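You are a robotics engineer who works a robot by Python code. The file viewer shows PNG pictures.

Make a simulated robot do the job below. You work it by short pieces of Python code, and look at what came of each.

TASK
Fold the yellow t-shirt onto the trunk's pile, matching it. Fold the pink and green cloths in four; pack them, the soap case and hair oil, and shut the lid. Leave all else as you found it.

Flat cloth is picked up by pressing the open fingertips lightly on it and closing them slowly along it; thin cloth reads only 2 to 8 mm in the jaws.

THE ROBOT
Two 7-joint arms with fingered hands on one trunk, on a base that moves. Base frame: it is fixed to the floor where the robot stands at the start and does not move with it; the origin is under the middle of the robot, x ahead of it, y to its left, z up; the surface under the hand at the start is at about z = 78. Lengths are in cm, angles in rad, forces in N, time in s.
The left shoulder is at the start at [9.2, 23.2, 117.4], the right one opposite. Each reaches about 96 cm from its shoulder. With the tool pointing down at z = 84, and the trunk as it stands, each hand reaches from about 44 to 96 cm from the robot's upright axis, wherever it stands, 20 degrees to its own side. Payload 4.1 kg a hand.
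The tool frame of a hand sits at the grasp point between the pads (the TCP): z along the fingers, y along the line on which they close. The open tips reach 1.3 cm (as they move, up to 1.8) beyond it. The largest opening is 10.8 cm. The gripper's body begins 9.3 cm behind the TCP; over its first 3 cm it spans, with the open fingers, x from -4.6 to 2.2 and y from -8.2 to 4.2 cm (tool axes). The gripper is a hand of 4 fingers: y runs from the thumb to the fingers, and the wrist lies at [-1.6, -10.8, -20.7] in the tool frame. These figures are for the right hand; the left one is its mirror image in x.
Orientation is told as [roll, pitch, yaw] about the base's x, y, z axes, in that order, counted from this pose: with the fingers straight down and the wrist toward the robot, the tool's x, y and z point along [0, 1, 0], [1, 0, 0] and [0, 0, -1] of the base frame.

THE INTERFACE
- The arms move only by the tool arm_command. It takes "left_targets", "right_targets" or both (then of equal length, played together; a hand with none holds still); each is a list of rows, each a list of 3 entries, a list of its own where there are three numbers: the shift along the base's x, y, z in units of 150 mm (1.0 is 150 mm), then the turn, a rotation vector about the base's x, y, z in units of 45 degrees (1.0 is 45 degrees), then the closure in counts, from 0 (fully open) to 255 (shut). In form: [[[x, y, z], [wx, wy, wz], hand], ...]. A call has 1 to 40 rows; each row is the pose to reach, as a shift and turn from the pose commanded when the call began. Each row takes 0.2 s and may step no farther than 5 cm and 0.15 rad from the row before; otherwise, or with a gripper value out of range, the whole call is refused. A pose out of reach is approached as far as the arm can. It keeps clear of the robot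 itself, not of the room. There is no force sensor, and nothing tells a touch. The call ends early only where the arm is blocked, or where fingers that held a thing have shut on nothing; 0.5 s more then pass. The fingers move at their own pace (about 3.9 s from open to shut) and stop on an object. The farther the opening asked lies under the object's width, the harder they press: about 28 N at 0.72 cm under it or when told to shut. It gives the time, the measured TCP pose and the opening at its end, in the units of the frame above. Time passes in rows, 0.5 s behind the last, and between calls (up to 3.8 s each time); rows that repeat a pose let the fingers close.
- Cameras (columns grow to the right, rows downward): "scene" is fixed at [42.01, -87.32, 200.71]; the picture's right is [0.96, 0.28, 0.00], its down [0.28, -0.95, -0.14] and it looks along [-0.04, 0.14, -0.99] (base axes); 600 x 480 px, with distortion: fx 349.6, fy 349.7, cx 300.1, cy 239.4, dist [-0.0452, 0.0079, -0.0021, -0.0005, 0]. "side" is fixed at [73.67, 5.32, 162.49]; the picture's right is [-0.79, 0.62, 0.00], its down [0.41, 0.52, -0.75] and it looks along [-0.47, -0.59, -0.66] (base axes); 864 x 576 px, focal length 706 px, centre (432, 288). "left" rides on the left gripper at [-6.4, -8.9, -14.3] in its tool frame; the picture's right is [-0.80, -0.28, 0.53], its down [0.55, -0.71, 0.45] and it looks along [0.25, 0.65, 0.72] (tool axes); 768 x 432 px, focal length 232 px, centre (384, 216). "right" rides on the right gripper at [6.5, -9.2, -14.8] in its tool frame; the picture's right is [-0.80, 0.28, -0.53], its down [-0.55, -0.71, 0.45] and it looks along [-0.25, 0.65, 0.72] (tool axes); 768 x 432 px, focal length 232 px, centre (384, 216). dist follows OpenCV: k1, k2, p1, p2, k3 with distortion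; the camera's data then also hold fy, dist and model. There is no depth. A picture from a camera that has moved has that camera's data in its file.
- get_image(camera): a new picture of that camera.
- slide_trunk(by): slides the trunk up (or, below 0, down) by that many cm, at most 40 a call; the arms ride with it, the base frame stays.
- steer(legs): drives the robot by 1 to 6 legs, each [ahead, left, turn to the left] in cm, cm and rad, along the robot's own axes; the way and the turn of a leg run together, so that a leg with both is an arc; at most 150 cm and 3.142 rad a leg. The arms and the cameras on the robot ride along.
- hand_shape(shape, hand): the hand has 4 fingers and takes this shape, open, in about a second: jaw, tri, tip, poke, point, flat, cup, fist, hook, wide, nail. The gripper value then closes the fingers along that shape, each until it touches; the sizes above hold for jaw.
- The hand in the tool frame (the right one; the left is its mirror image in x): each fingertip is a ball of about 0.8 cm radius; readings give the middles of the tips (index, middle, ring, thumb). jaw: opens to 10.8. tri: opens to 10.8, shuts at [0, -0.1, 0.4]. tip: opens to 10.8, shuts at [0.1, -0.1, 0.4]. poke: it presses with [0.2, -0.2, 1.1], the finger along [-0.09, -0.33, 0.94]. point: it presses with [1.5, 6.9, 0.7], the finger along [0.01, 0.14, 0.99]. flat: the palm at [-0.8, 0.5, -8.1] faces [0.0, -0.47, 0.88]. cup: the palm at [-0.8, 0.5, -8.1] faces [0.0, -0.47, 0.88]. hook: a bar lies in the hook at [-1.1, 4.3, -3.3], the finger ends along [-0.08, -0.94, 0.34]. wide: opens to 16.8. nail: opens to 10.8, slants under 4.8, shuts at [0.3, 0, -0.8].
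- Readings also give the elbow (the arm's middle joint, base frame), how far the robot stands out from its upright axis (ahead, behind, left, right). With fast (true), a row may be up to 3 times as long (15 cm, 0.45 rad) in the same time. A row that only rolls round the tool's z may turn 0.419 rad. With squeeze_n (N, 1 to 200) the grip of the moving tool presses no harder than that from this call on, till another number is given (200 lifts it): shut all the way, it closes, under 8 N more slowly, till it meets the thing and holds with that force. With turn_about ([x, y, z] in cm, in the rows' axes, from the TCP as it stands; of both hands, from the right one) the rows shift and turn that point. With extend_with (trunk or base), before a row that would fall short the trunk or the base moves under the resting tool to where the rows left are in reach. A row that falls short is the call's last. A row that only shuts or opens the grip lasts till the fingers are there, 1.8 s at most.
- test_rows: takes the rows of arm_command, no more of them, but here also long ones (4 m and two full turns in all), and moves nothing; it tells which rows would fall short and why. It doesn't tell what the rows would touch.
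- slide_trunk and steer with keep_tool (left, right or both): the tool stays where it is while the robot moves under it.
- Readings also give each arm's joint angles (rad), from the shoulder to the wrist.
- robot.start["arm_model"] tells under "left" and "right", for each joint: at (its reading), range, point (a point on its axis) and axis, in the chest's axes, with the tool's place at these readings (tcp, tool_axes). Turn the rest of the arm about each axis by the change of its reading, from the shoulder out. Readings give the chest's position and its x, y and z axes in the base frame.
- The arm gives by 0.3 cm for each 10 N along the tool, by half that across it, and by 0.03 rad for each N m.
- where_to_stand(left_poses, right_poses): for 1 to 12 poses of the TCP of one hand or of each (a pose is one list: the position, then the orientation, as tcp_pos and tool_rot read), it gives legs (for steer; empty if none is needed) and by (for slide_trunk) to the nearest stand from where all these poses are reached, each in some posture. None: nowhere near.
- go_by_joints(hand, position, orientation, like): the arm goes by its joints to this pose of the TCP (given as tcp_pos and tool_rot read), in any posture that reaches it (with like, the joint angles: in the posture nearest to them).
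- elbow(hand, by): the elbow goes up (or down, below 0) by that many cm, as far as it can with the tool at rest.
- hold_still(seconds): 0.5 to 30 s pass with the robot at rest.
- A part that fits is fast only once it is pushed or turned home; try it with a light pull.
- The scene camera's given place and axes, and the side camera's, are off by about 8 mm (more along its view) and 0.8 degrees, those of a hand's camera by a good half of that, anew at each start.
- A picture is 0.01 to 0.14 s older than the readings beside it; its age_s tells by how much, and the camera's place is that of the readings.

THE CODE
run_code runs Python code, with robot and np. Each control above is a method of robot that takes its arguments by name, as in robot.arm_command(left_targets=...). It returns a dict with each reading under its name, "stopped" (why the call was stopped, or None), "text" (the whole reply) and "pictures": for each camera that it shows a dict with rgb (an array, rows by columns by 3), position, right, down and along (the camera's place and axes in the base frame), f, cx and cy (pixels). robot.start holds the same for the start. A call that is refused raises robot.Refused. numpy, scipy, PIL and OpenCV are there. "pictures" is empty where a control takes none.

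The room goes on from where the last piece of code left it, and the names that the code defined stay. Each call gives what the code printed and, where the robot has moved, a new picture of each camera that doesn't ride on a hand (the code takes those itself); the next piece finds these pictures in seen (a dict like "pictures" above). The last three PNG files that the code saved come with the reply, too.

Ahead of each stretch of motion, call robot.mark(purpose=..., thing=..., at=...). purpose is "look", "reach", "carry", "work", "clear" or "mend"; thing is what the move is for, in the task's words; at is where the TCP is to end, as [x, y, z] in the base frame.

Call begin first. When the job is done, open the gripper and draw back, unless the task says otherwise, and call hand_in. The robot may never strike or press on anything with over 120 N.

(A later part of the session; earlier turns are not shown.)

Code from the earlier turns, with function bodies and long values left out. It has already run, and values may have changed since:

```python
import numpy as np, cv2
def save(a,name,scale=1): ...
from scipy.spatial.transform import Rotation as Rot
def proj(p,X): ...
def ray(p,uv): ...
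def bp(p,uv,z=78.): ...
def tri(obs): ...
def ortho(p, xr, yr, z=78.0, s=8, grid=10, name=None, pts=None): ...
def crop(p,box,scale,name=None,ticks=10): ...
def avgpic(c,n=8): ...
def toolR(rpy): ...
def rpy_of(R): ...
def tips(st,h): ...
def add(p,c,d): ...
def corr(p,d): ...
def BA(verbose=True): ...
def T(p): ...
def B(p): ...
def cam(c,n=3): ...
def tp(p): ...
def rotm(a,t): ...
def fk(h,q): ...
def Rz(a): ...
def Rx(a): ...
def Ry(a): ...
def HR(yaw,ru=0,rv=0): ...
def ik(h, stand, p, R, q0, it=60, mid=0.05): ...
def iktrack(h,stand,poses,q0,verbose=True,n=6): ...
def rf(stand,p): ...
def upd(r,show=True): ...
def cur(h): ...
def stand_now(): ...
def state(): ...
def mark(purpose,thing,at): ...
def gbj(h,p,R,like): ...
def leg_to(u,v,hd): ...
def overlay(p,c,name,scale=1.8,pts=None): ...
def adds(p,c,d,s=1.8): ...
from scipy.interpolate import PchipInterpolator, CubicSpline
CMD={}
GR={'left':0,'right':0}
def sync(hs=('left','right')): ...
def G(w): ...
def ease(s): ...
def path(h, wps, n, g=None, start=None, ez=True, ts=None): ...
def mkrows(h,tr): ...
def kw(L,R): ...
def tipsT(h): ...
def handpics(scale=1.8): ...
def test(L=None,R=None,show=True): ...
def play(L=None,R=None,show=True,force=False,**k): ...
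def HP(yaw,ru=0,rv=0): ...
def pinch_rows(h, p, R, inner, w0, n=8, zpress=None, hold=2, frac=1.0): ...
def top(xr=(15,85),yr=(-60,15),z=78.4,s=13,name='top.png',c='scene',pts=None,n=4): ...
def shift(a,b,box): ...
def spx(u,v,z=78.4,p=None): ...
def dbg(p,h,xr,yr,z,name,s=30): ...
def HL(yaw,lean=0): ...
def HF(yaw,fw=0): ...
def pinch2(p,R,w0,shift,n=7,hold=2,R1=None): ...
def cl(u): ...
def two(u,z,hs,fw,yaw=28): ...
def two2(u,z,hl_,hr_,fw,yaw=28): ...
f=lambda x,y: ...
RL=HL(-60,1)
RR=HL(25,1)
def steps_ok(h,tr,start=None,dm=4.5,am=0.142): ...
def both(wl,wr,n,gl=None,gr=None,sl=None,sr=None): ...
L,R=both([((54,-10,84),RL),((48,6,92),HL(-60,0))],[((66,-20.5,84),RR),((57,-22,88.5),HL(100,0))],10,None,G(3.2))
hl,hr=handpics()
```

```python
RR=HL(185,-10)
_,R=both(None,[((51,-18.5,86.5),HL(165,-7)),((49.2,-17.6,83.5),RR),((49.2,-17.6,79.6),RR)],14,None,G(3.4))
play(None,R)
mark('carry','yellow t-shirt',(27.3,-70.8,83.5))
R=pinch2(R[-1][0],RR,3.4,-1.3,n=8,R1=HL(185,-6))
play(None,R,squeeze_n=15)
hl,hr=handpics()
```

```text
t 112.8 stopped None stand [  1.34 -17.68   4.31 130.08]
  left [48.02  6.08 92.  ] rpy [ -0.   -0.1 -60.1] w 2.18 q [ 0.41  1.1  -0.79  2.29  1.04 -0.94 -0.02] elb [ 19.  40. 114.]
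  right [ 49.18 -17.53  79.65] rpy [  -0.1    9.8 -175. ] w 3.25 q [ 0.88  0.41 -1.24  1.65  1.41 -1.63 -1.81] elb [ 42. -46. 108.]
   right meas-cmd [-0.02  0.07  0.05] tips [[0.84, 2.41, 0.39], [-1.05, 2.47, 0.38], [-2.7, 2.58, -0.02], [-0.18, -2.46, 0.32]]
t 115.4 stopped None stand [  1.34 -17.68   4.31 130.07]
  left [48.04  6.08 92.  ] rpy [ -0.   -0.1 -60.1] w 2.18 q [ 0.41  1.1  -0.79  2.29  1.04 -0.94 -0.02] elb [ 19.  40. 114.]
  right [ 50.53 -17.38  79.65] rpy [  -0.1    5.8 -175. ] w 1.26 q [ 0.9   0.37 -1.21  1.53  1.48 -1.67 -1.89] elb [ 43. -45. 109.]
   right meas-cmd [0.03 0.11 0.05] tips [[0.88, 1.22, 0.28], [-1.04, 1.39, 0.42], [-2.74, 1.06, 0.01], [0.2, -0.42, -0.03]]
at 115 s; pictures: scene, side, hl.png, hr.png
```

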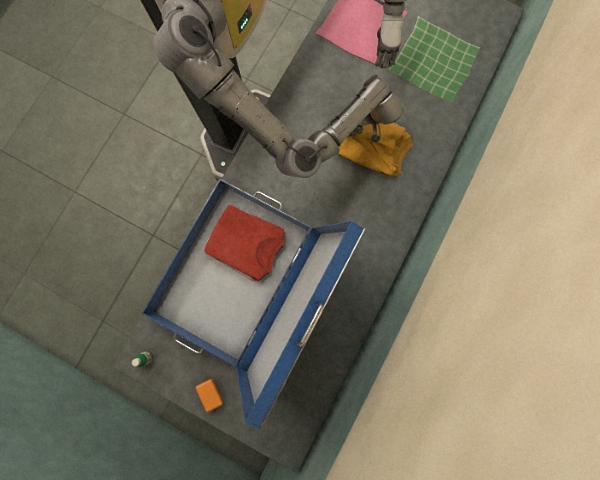

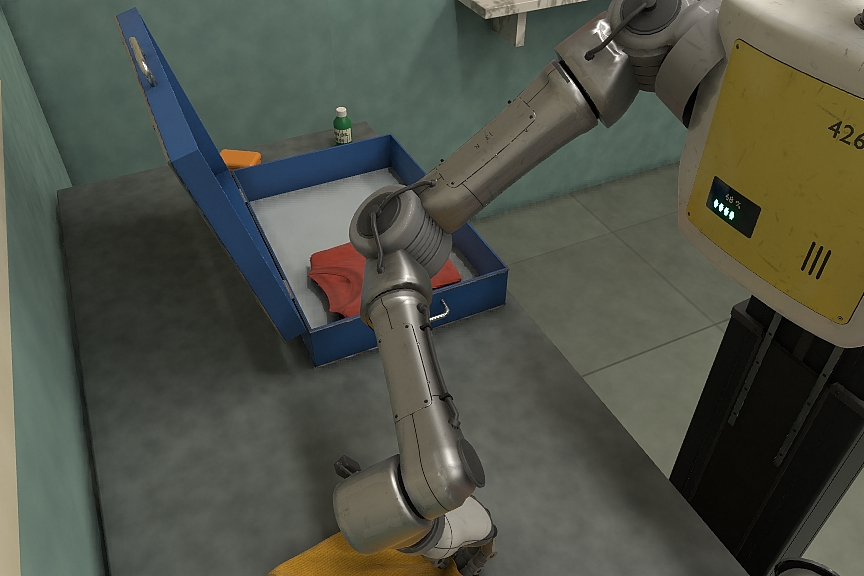

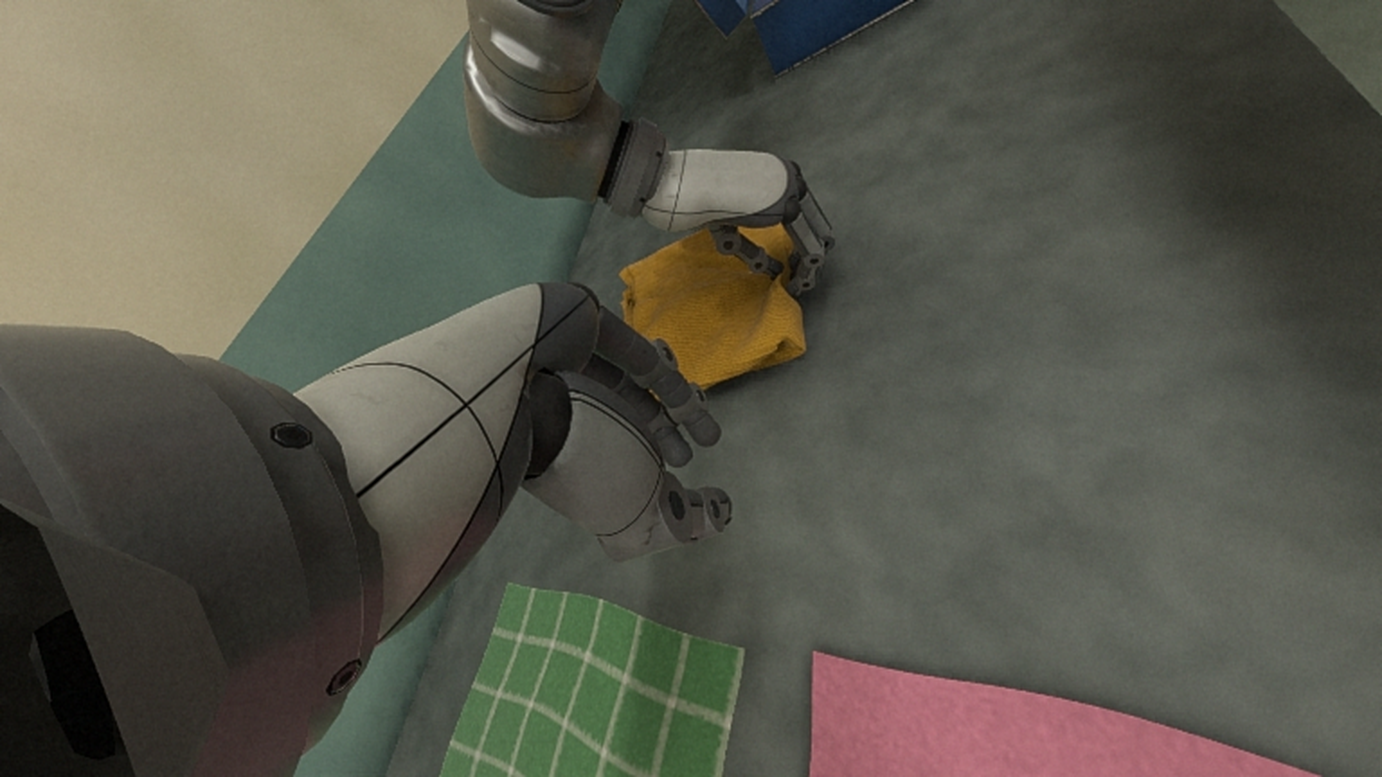

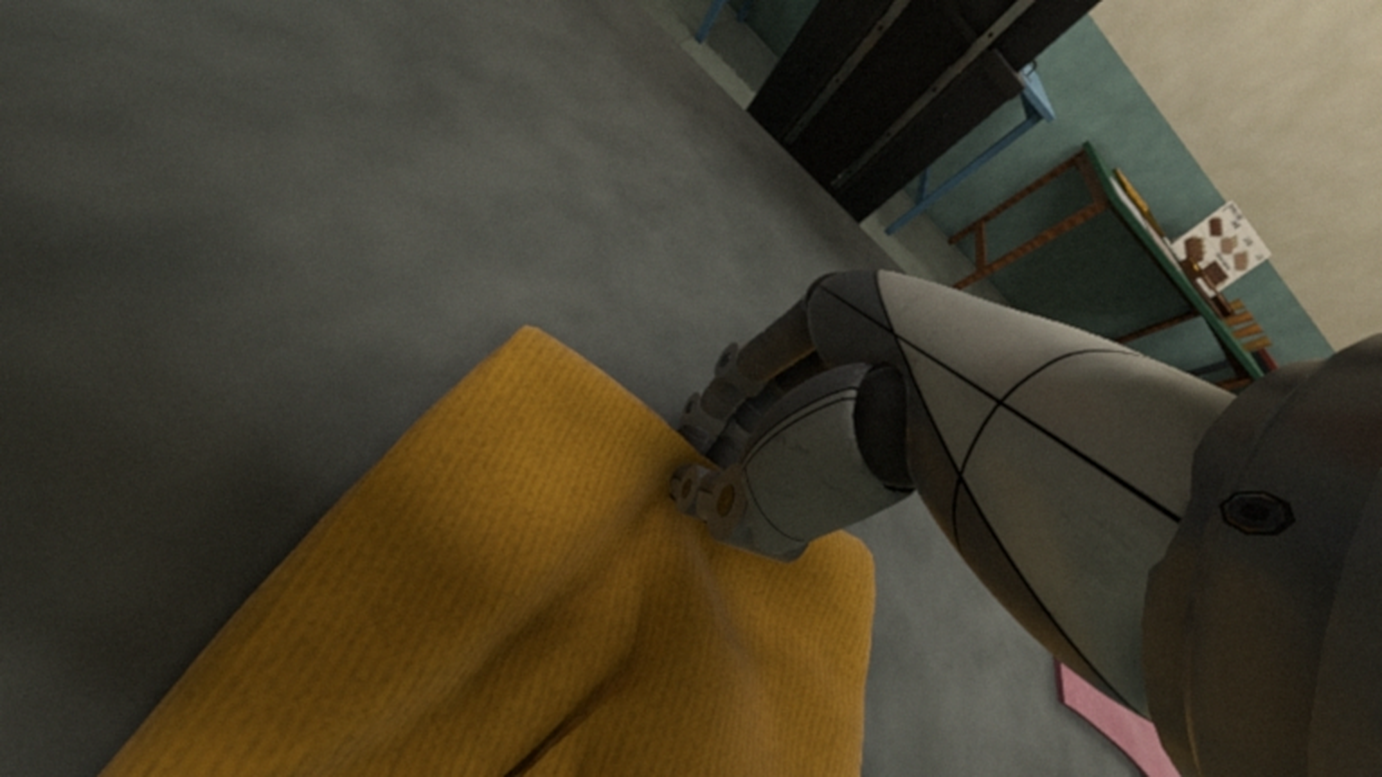

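```python
_,R=both(None,[((51,-17.3,84),HL(185,-8)),((54,-17.1,92),HL(185,-8))],9,None,255)
play(None,R)
hl,hr=handpics()
```

```text
t 118.4 stopped None stand [  1.34 -17.68   4.31 130.04]
  left [48.04  6.08 92.  ] rpy [ -0.   -0.1 -60.1] w 2.18 q [ 0.41  1.1  -0.79  2.29  1.04 -0.94 -0.02] elb [ 19.  40. 114.]
  right [ 54.02 -17.1   91.97] rpy [  -0.1    7.8 -175. ] w 0.97 q [ 1.09  0.47 -1.14  1.67  1.68 -1.75 -1.77] elb [ 47. -46. 117.]
   right meas-cmd [ 0.02 -0.   -0.03] tips [[0.75, 1.22, 0.4], [-0.86, 1.25, 0.36], [-2.65, 0.86, 0.09], [0.24, -0.45, 0.07]]
at 120 s; pictures: scene, side, hl.png, hr.png
```

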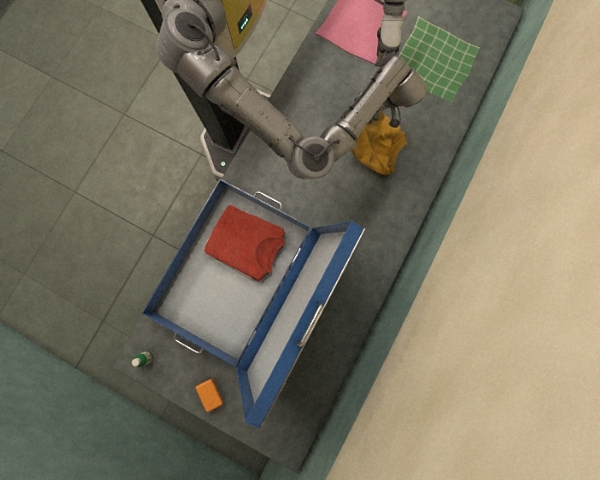

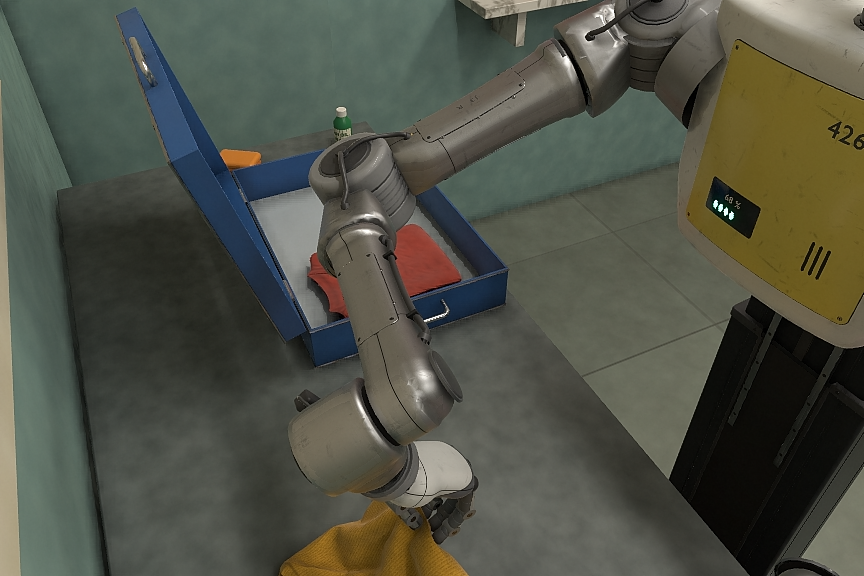

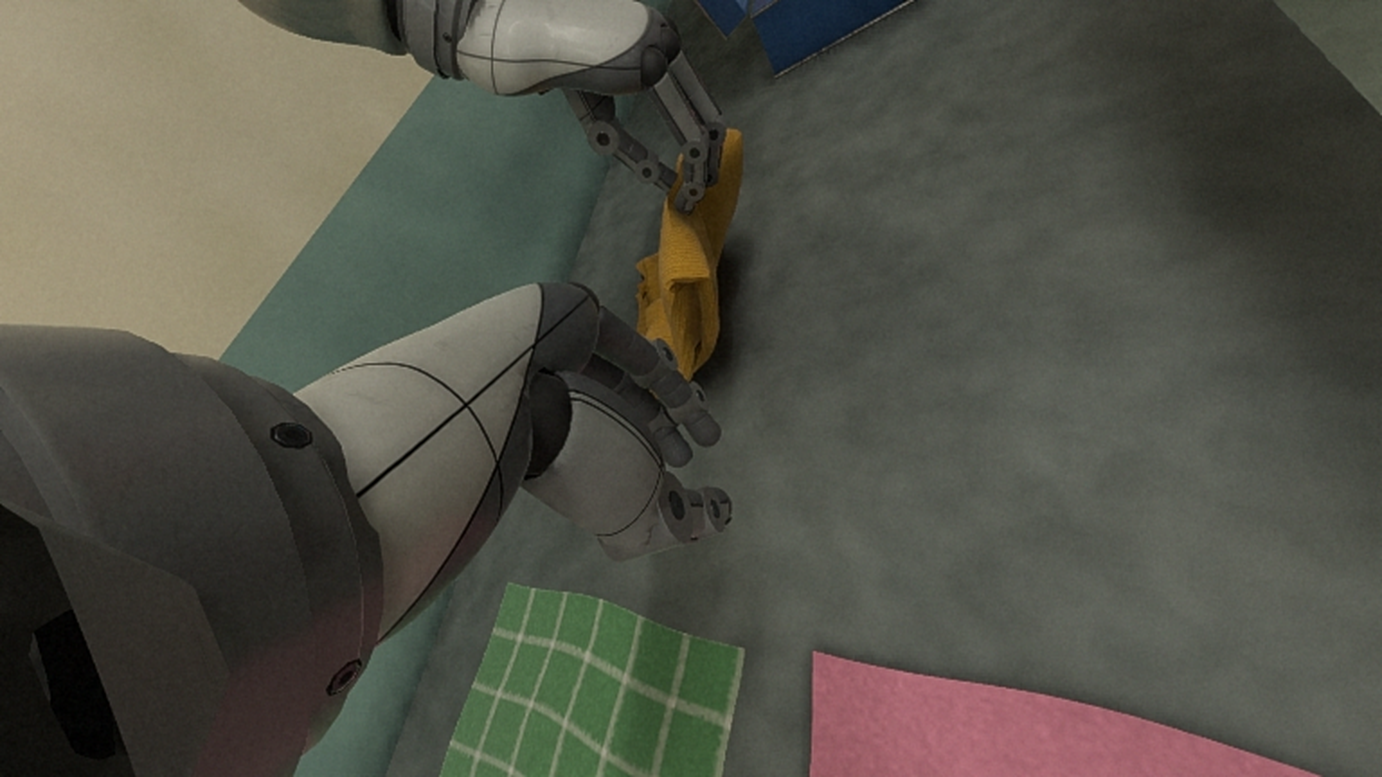

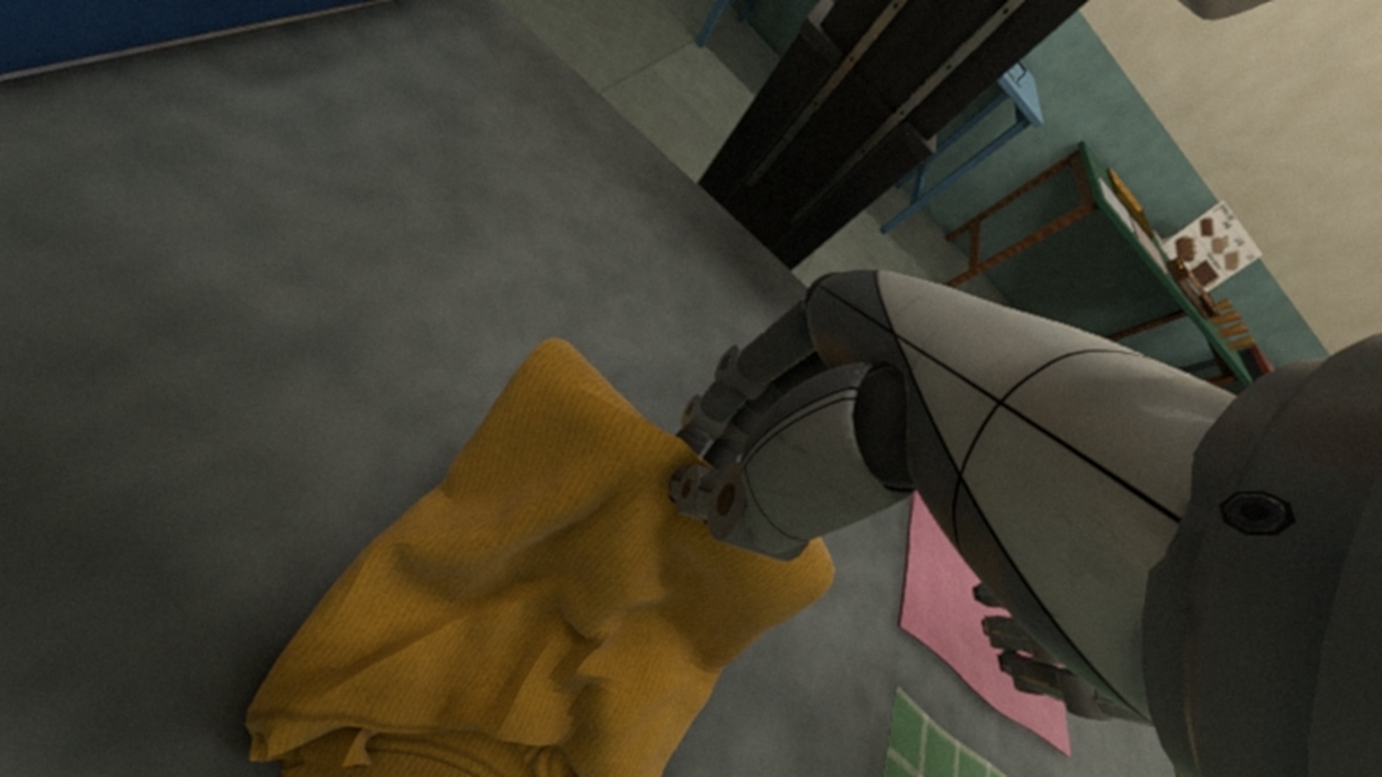

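```python
def pathY(h,st,wps,n,g=None):
    # st and wps: (u,v,z,yaw,lean)
    A=np.array([st]+list(wps),float); d=np.r_[0,[max(np.linalg.norm(A[i+1,:3]-A[i,:3]),.45*np.linalg.norm(A[i+1,3:]-A[i,3:]),1e-3) for i in range(len(wps))]]
    fp=PchipInterpolator(np.cumsum(d)/d.sum(),A); gg=GR[h] if g is None else g
    while True:
        s=np.arange(1,n+1)/n; s=.55*ease(s)+.45*s
        tr=[(a[:3],HL(a[3],a[4]),gg) for a in fp(s)]
        if steps_ok(h,tr,(A[0,:3],HL(*A[0,3:]))): return tr
        n+=1
_,R=both(None,[((57.5,-17,99),HL(185,-6)),((60,-17.5,104),HL(180,-3))],8,None,255)
play(None,R,show=False)
upd(robot.slide_trunk(by=6)); sync()
p=CMD['right'][0]
R=pathY('right',(*p,180,-3),[(56,-22,110.3,90,0),(54.5,-27.5,110.3,5,5)],20); print(len(R))
play(None,R)
hl,hr=handpics()
```

```text
t 126.9 stopped None stand [  1.34 -17.68   4.31 136.1 ]
  left [48.03  6.07 97.92] rpy [ -0.   -0.1 -60.1] w 2.18 q [ 0.41  1.1  -0.8   2.29  1.04 -0.94 -0.02] elb [ 19.  40. 120.]
  right [ 60.07 -17.48 109.88] rpy [  0.1   2.8 180. ] w 0.94 q [ 1.39  0.52 -1.19  1.43  2.03 -1.78 -1.83] elb [ 50. -44. 134.]
29
t 134.1 stopped None stand [  1.34 -17.68   4.31 136.06]
  left [48.05  6.02 97.99] rpy [ -0.   -0.1 -60.1] w 2.18 q [ 0.42  1.1  -0.8   2.29  1.04 -0.94 -0.02] elb [ 19.  40. 120.]
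  right [ 54.47 -27.48 110.39] rpy [-0.3 -4.7  5. ] w 0.8 q [ 0.91  0.93 -1.19  2.5   0.43 -1.7   1.59] elb [ 40. -64. 125.]
   right meas-cmd [-0.03  0.02  0.09] tips [[0.9, 1.08, 0.44], [-0.9, 1.21, 0.39], [-2.7, 0.65, 0.1], [0.15, -0.48, 0.13]]
at 135 s; pictures: scene, side, hl.png, hr.png
```

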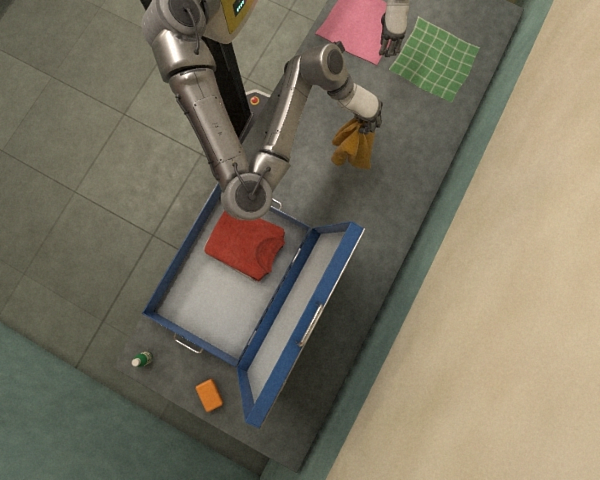

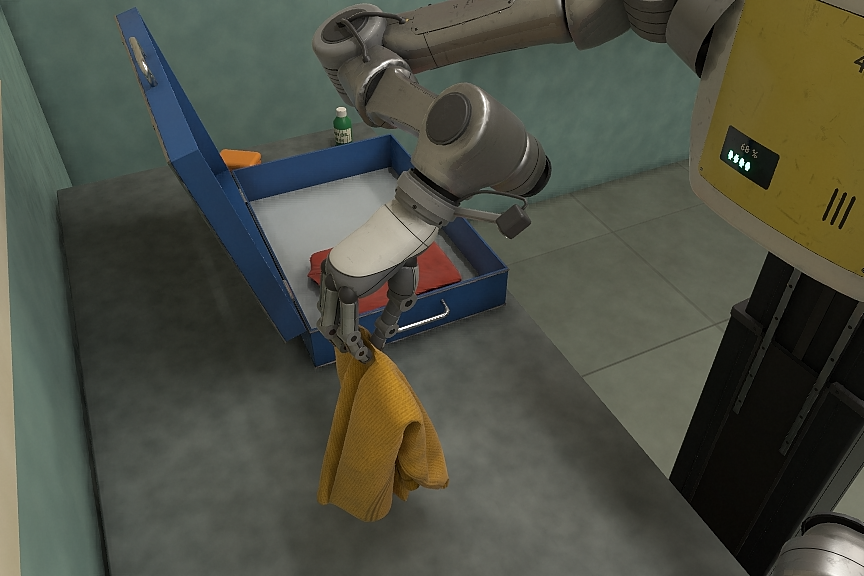

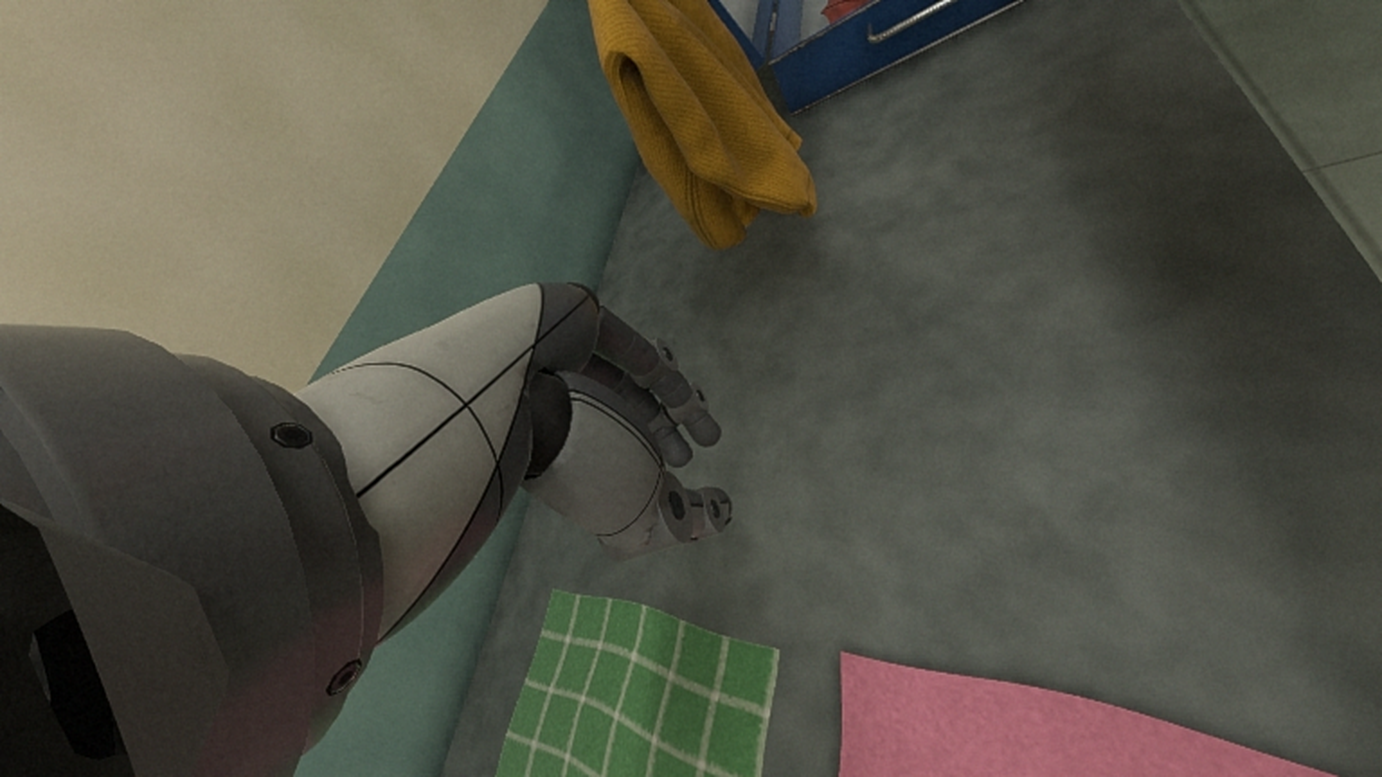

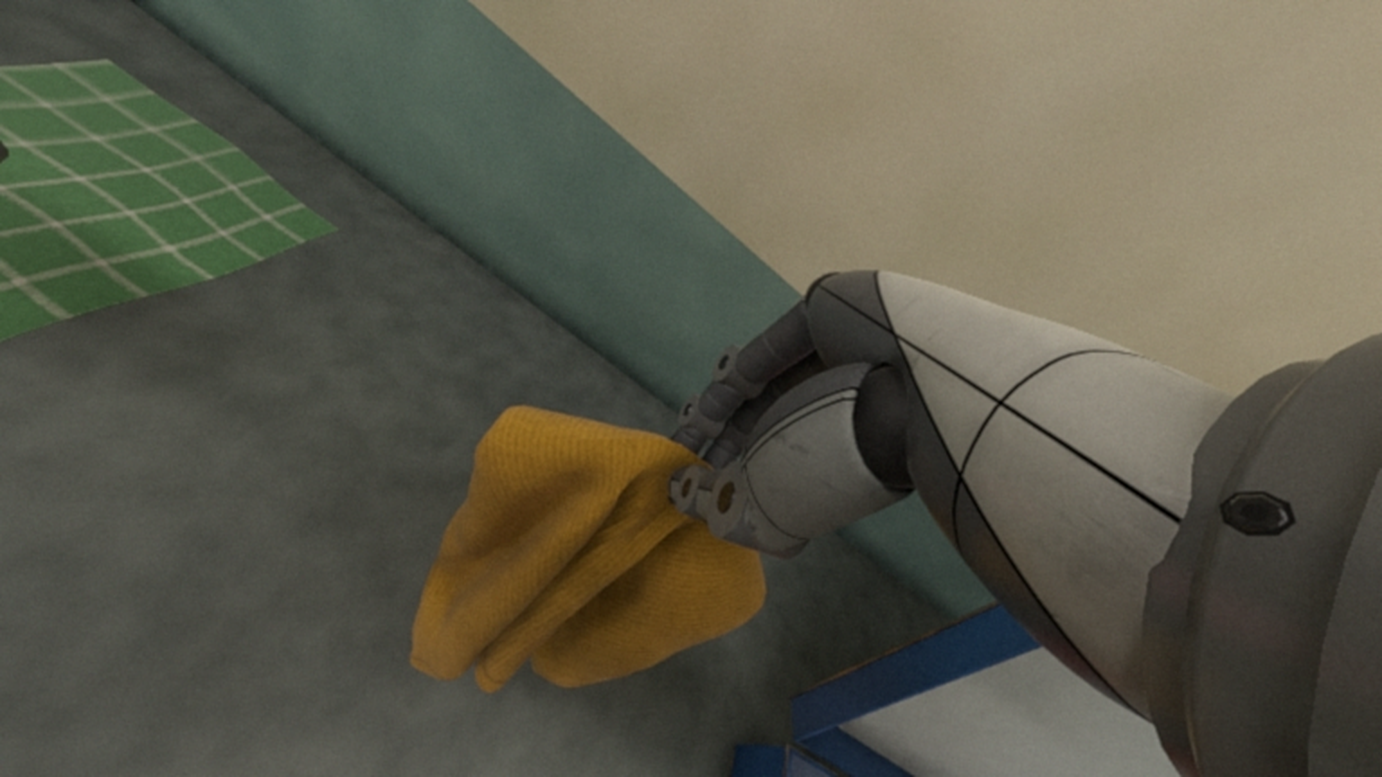

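```python
Dx=tp(cam('side',3)); Sx=tp(cam('scene',6))
crop(Dx,(290,300,480,540),5,'c1.png',20); crop(Sx,(315,95,400,185),11,'c2.png',10); crop(hl,(310,0,470,150),7,'c3.png',20)
print('Lcorner',tri([(Dx,(410,424)),(hl,f(622,55)),(hr,f(510,410))]))
print('hemL',tri([(Dx,(447,486)),(hl,f(814,213)),(hr,f(413,662))]))
print('shoulderL',tri([(Dx,(375,520)),(hl,f(720,248))]))
```

```text
Lcorner (array([ 53.9 , -19.44, 106.38]), [0.20766136363354212, 0.5028298558980083, 0.6352096568144247])
hemL (array([ 47.43, -23.47,  85.66]), [0.12950842416517255, 0.13147409044805852, 0.13224774997028504])
shoulderL (array([ 57.47, -22.35,  86.46]), [0.031053297699513267, 0.031053297699518003])
at 135 s; pictures: c1.png, c2.png, c3.png
```

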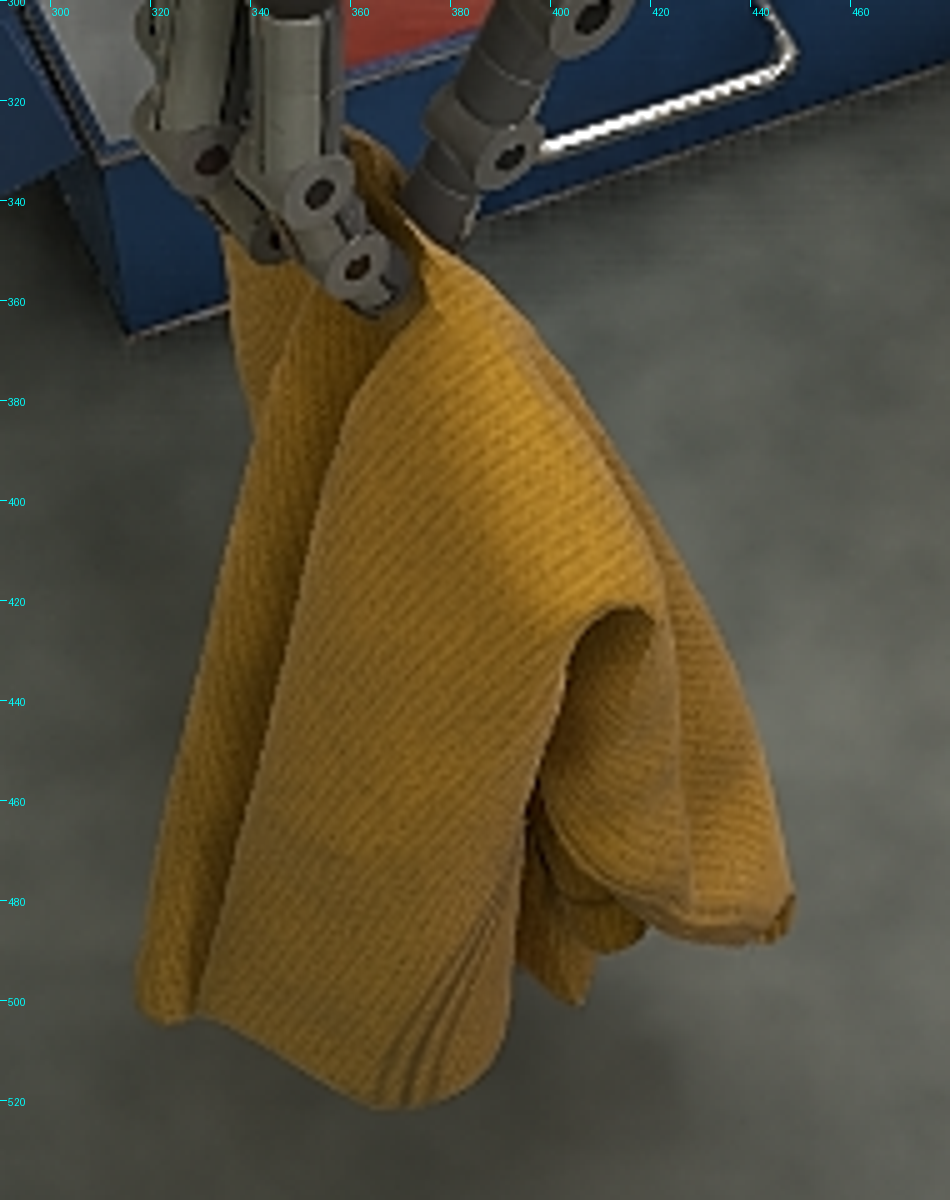

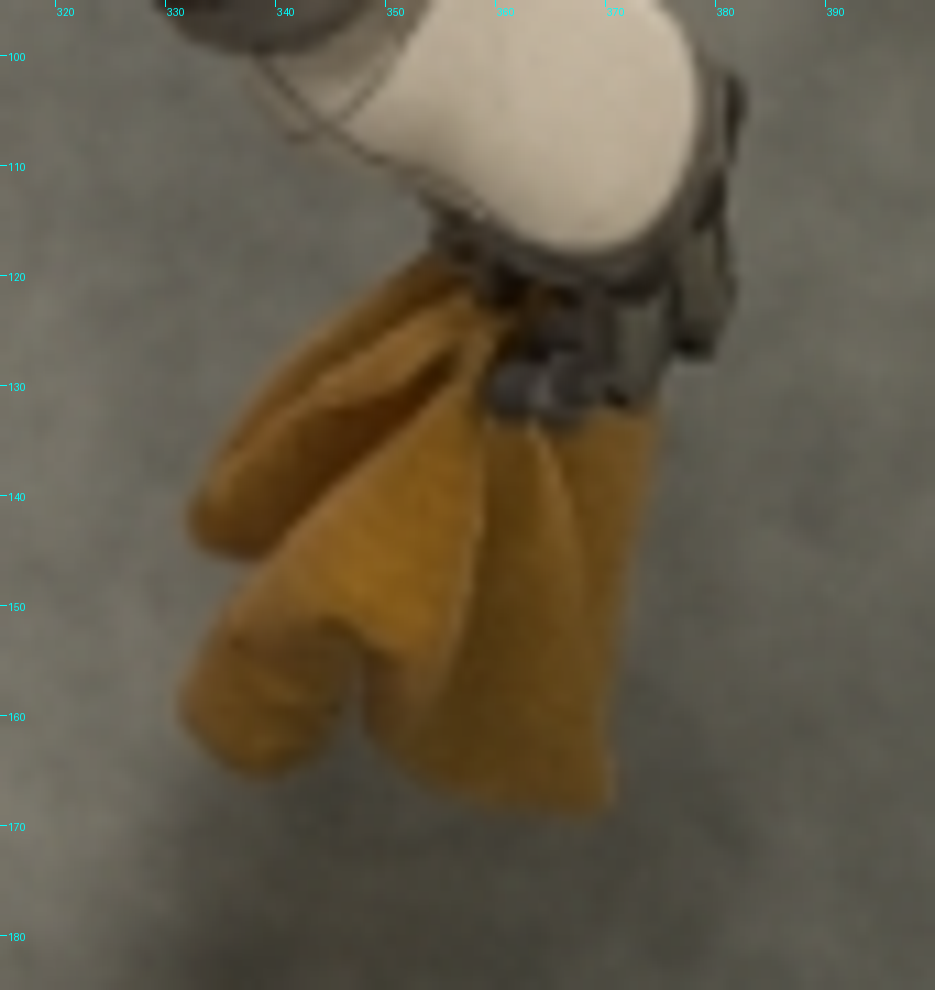

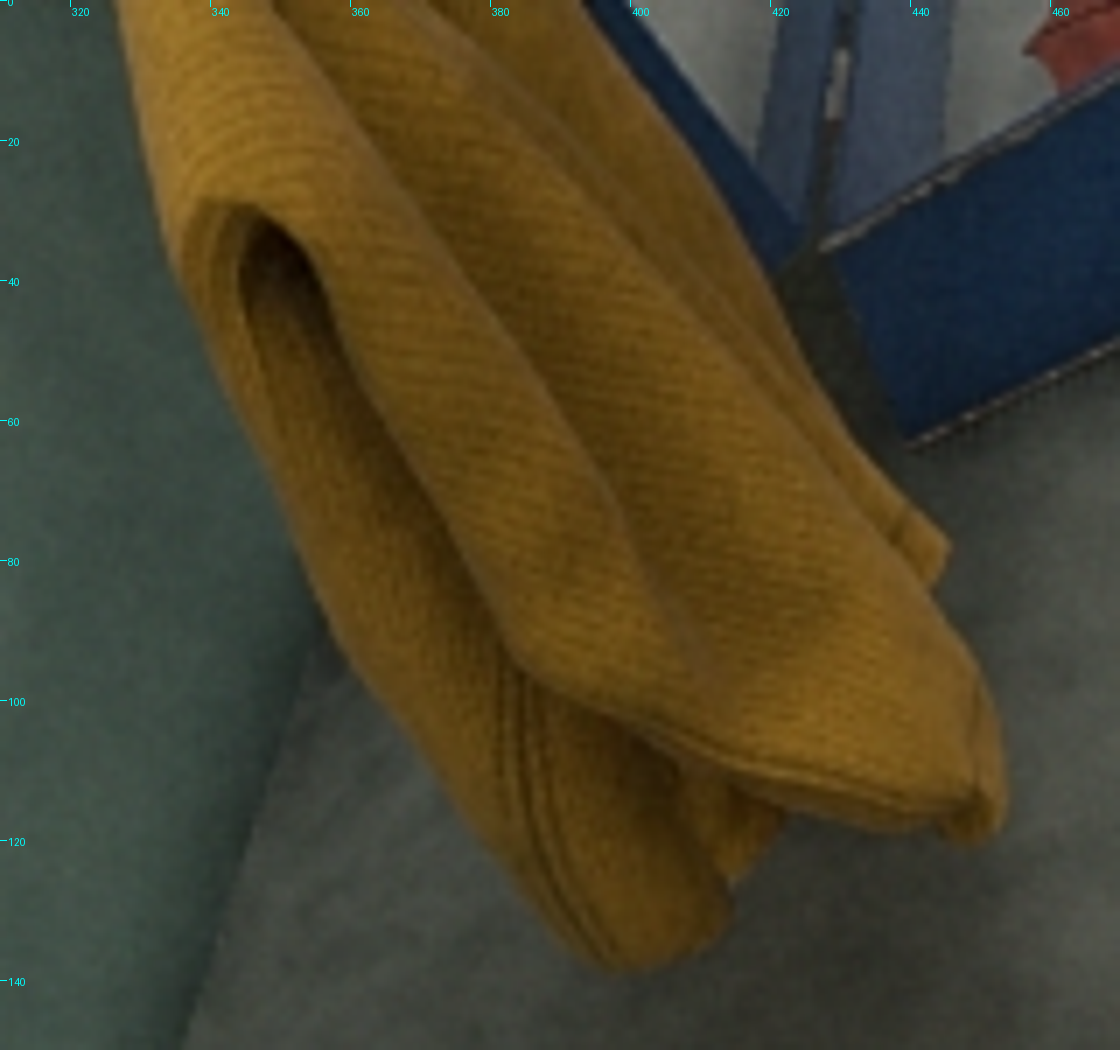

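```python
mark('mend','yellow t-shirt',(47,-26,83))
p=CMD['right'][0]
R=pathY('right',(*p,5,5),[(70,-26,108.5,3,10),(76,-26,105,2,15),(73,-26,101.5,2,24),(62,-26,97,2,35)],22); print(len(R))
play(None,R)
hl,hr=handpics()
```

```text
22
t 140.0 stopped None stand [  1.34 -17.68   4.31 136.03]
  left [48.06  6.03 97.98] rpy [ -0.   -0.1 -60.1] w 2.18 q [ 0.42  1.1  -0.8   2.29  1.04 -0.94 -0.02] elb [ 19.  40. 120.]
  right [ 61.92 -25.96  97.08] rpy [ -0.2 -34.6   2. ] w 0.8 q [ 0.59  0.73 -1.37  1.95 -0.57 -1.36  1.75] elb [ 33. -61. 112.]
   right meas-cmd [-0.08  0.04  0.08] tips [[0.9, 1.08, 0.44], [-0.9, 1.21, 0.39], [-2.7, 0.65, 0.1], [0.15, -0.48, 0.13]]
at 141 s; pictures: scene, side, hl.png, hr.png
```

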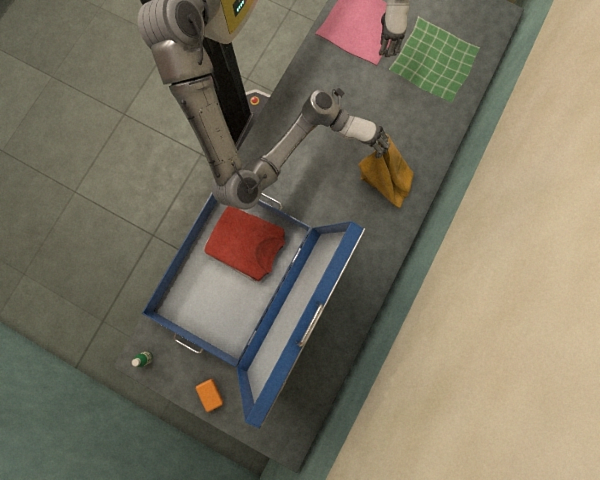

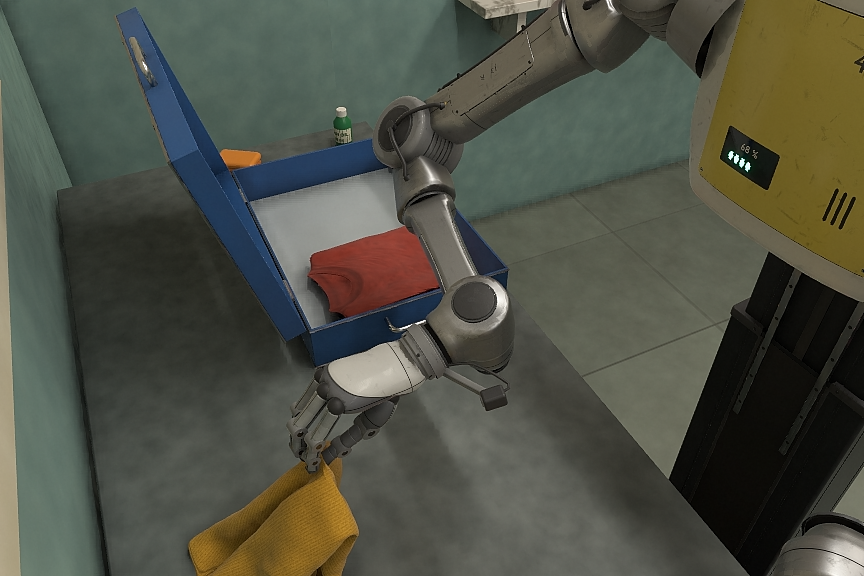

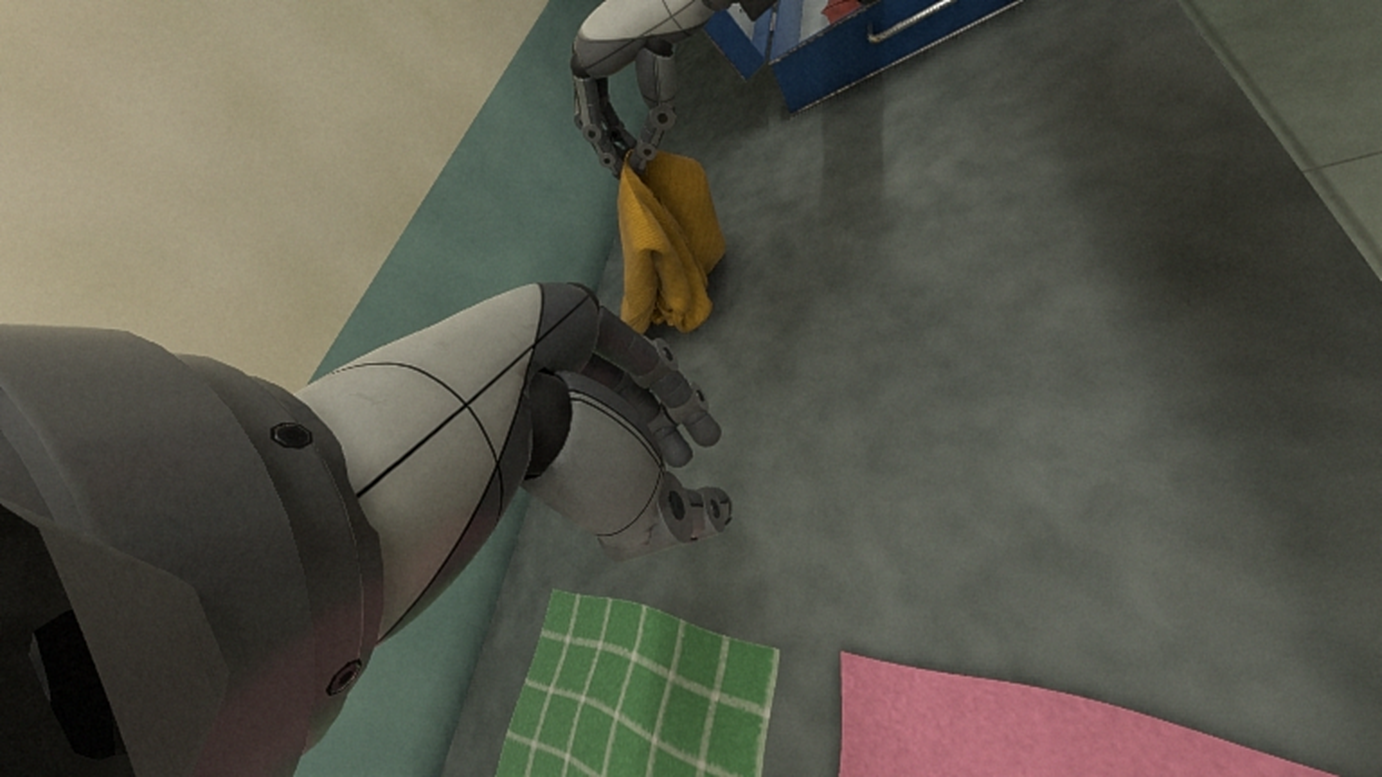

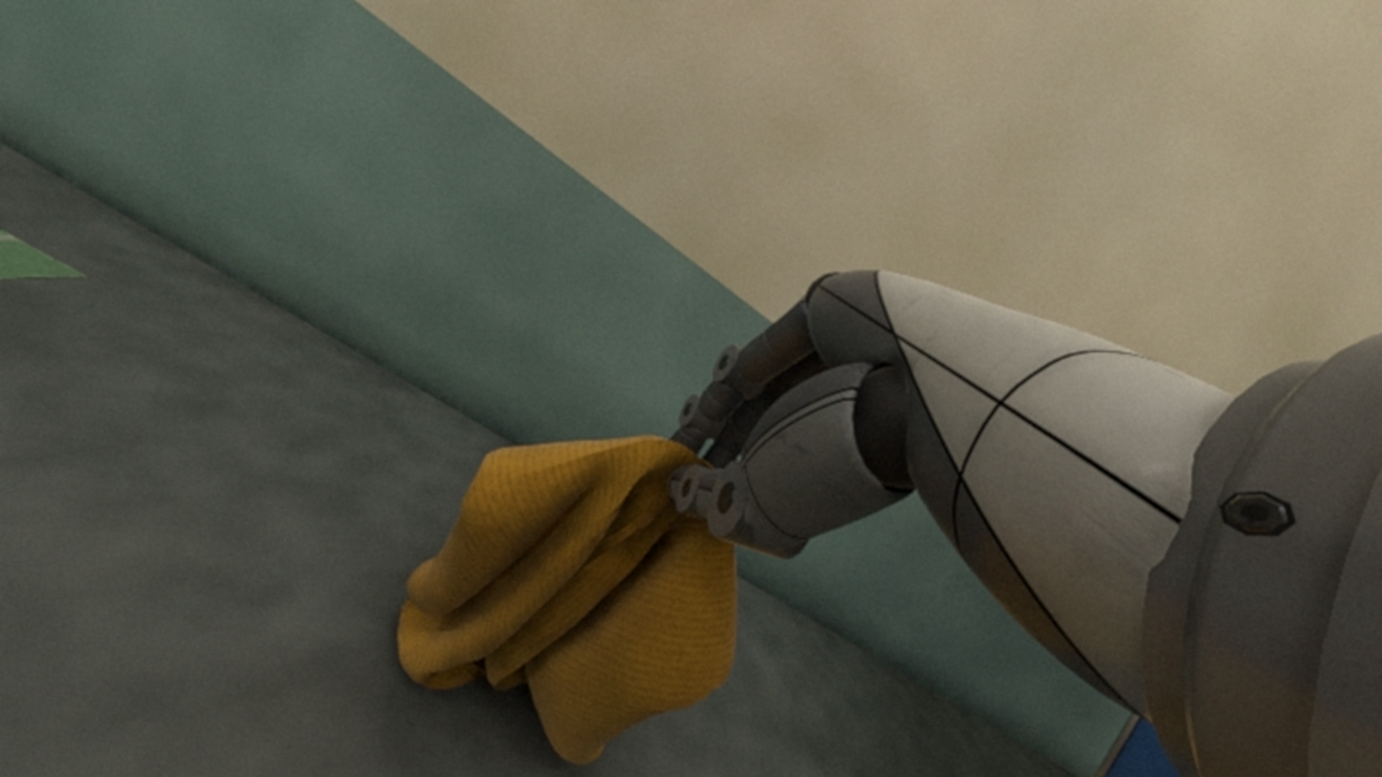

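```python
R=pathY('right',(62,-26,97,2,35),[(54,-26,91,2,35),(48,-26,85.5,2,32),(44.5,-26,82.3,2,28)],12)
play(None,R)
hl,hr=handpics(); Sx=top(xr=(25,85),yr=(-55,5),s=16,z=80)
```

```text
t 148.0 stopped None stand [  1.34 -17.68   4.31 136.12]
  left [48.03  6.03 97.99] rpy [ -0.   -0.1 -60.1] w 2.18 q [ 0.42  1.1  -0.8   2.29  1.04 -0.94 -0.02] elb [ 19.  40. 120.]
  right [ 44.37 -25.99  82.41] rpy [ -0.4 -27.9   2.1] w 0.8 q [ 0.29  0.65 -1.57  1.83 -0.86 -1.43  1.92] elb [ 23. -60. 105.]
   right meas-cmd [-0.13  0.01  0.11] tips [[0.9, 1.08, 0.44], [-0.9, 1.21, 0.39], [-2.7, 0.65, 0.1], [0.15, -0.48, 0.13]]
at 149 s; pictures: scene, side, hl.png, hr.png, top.png
```

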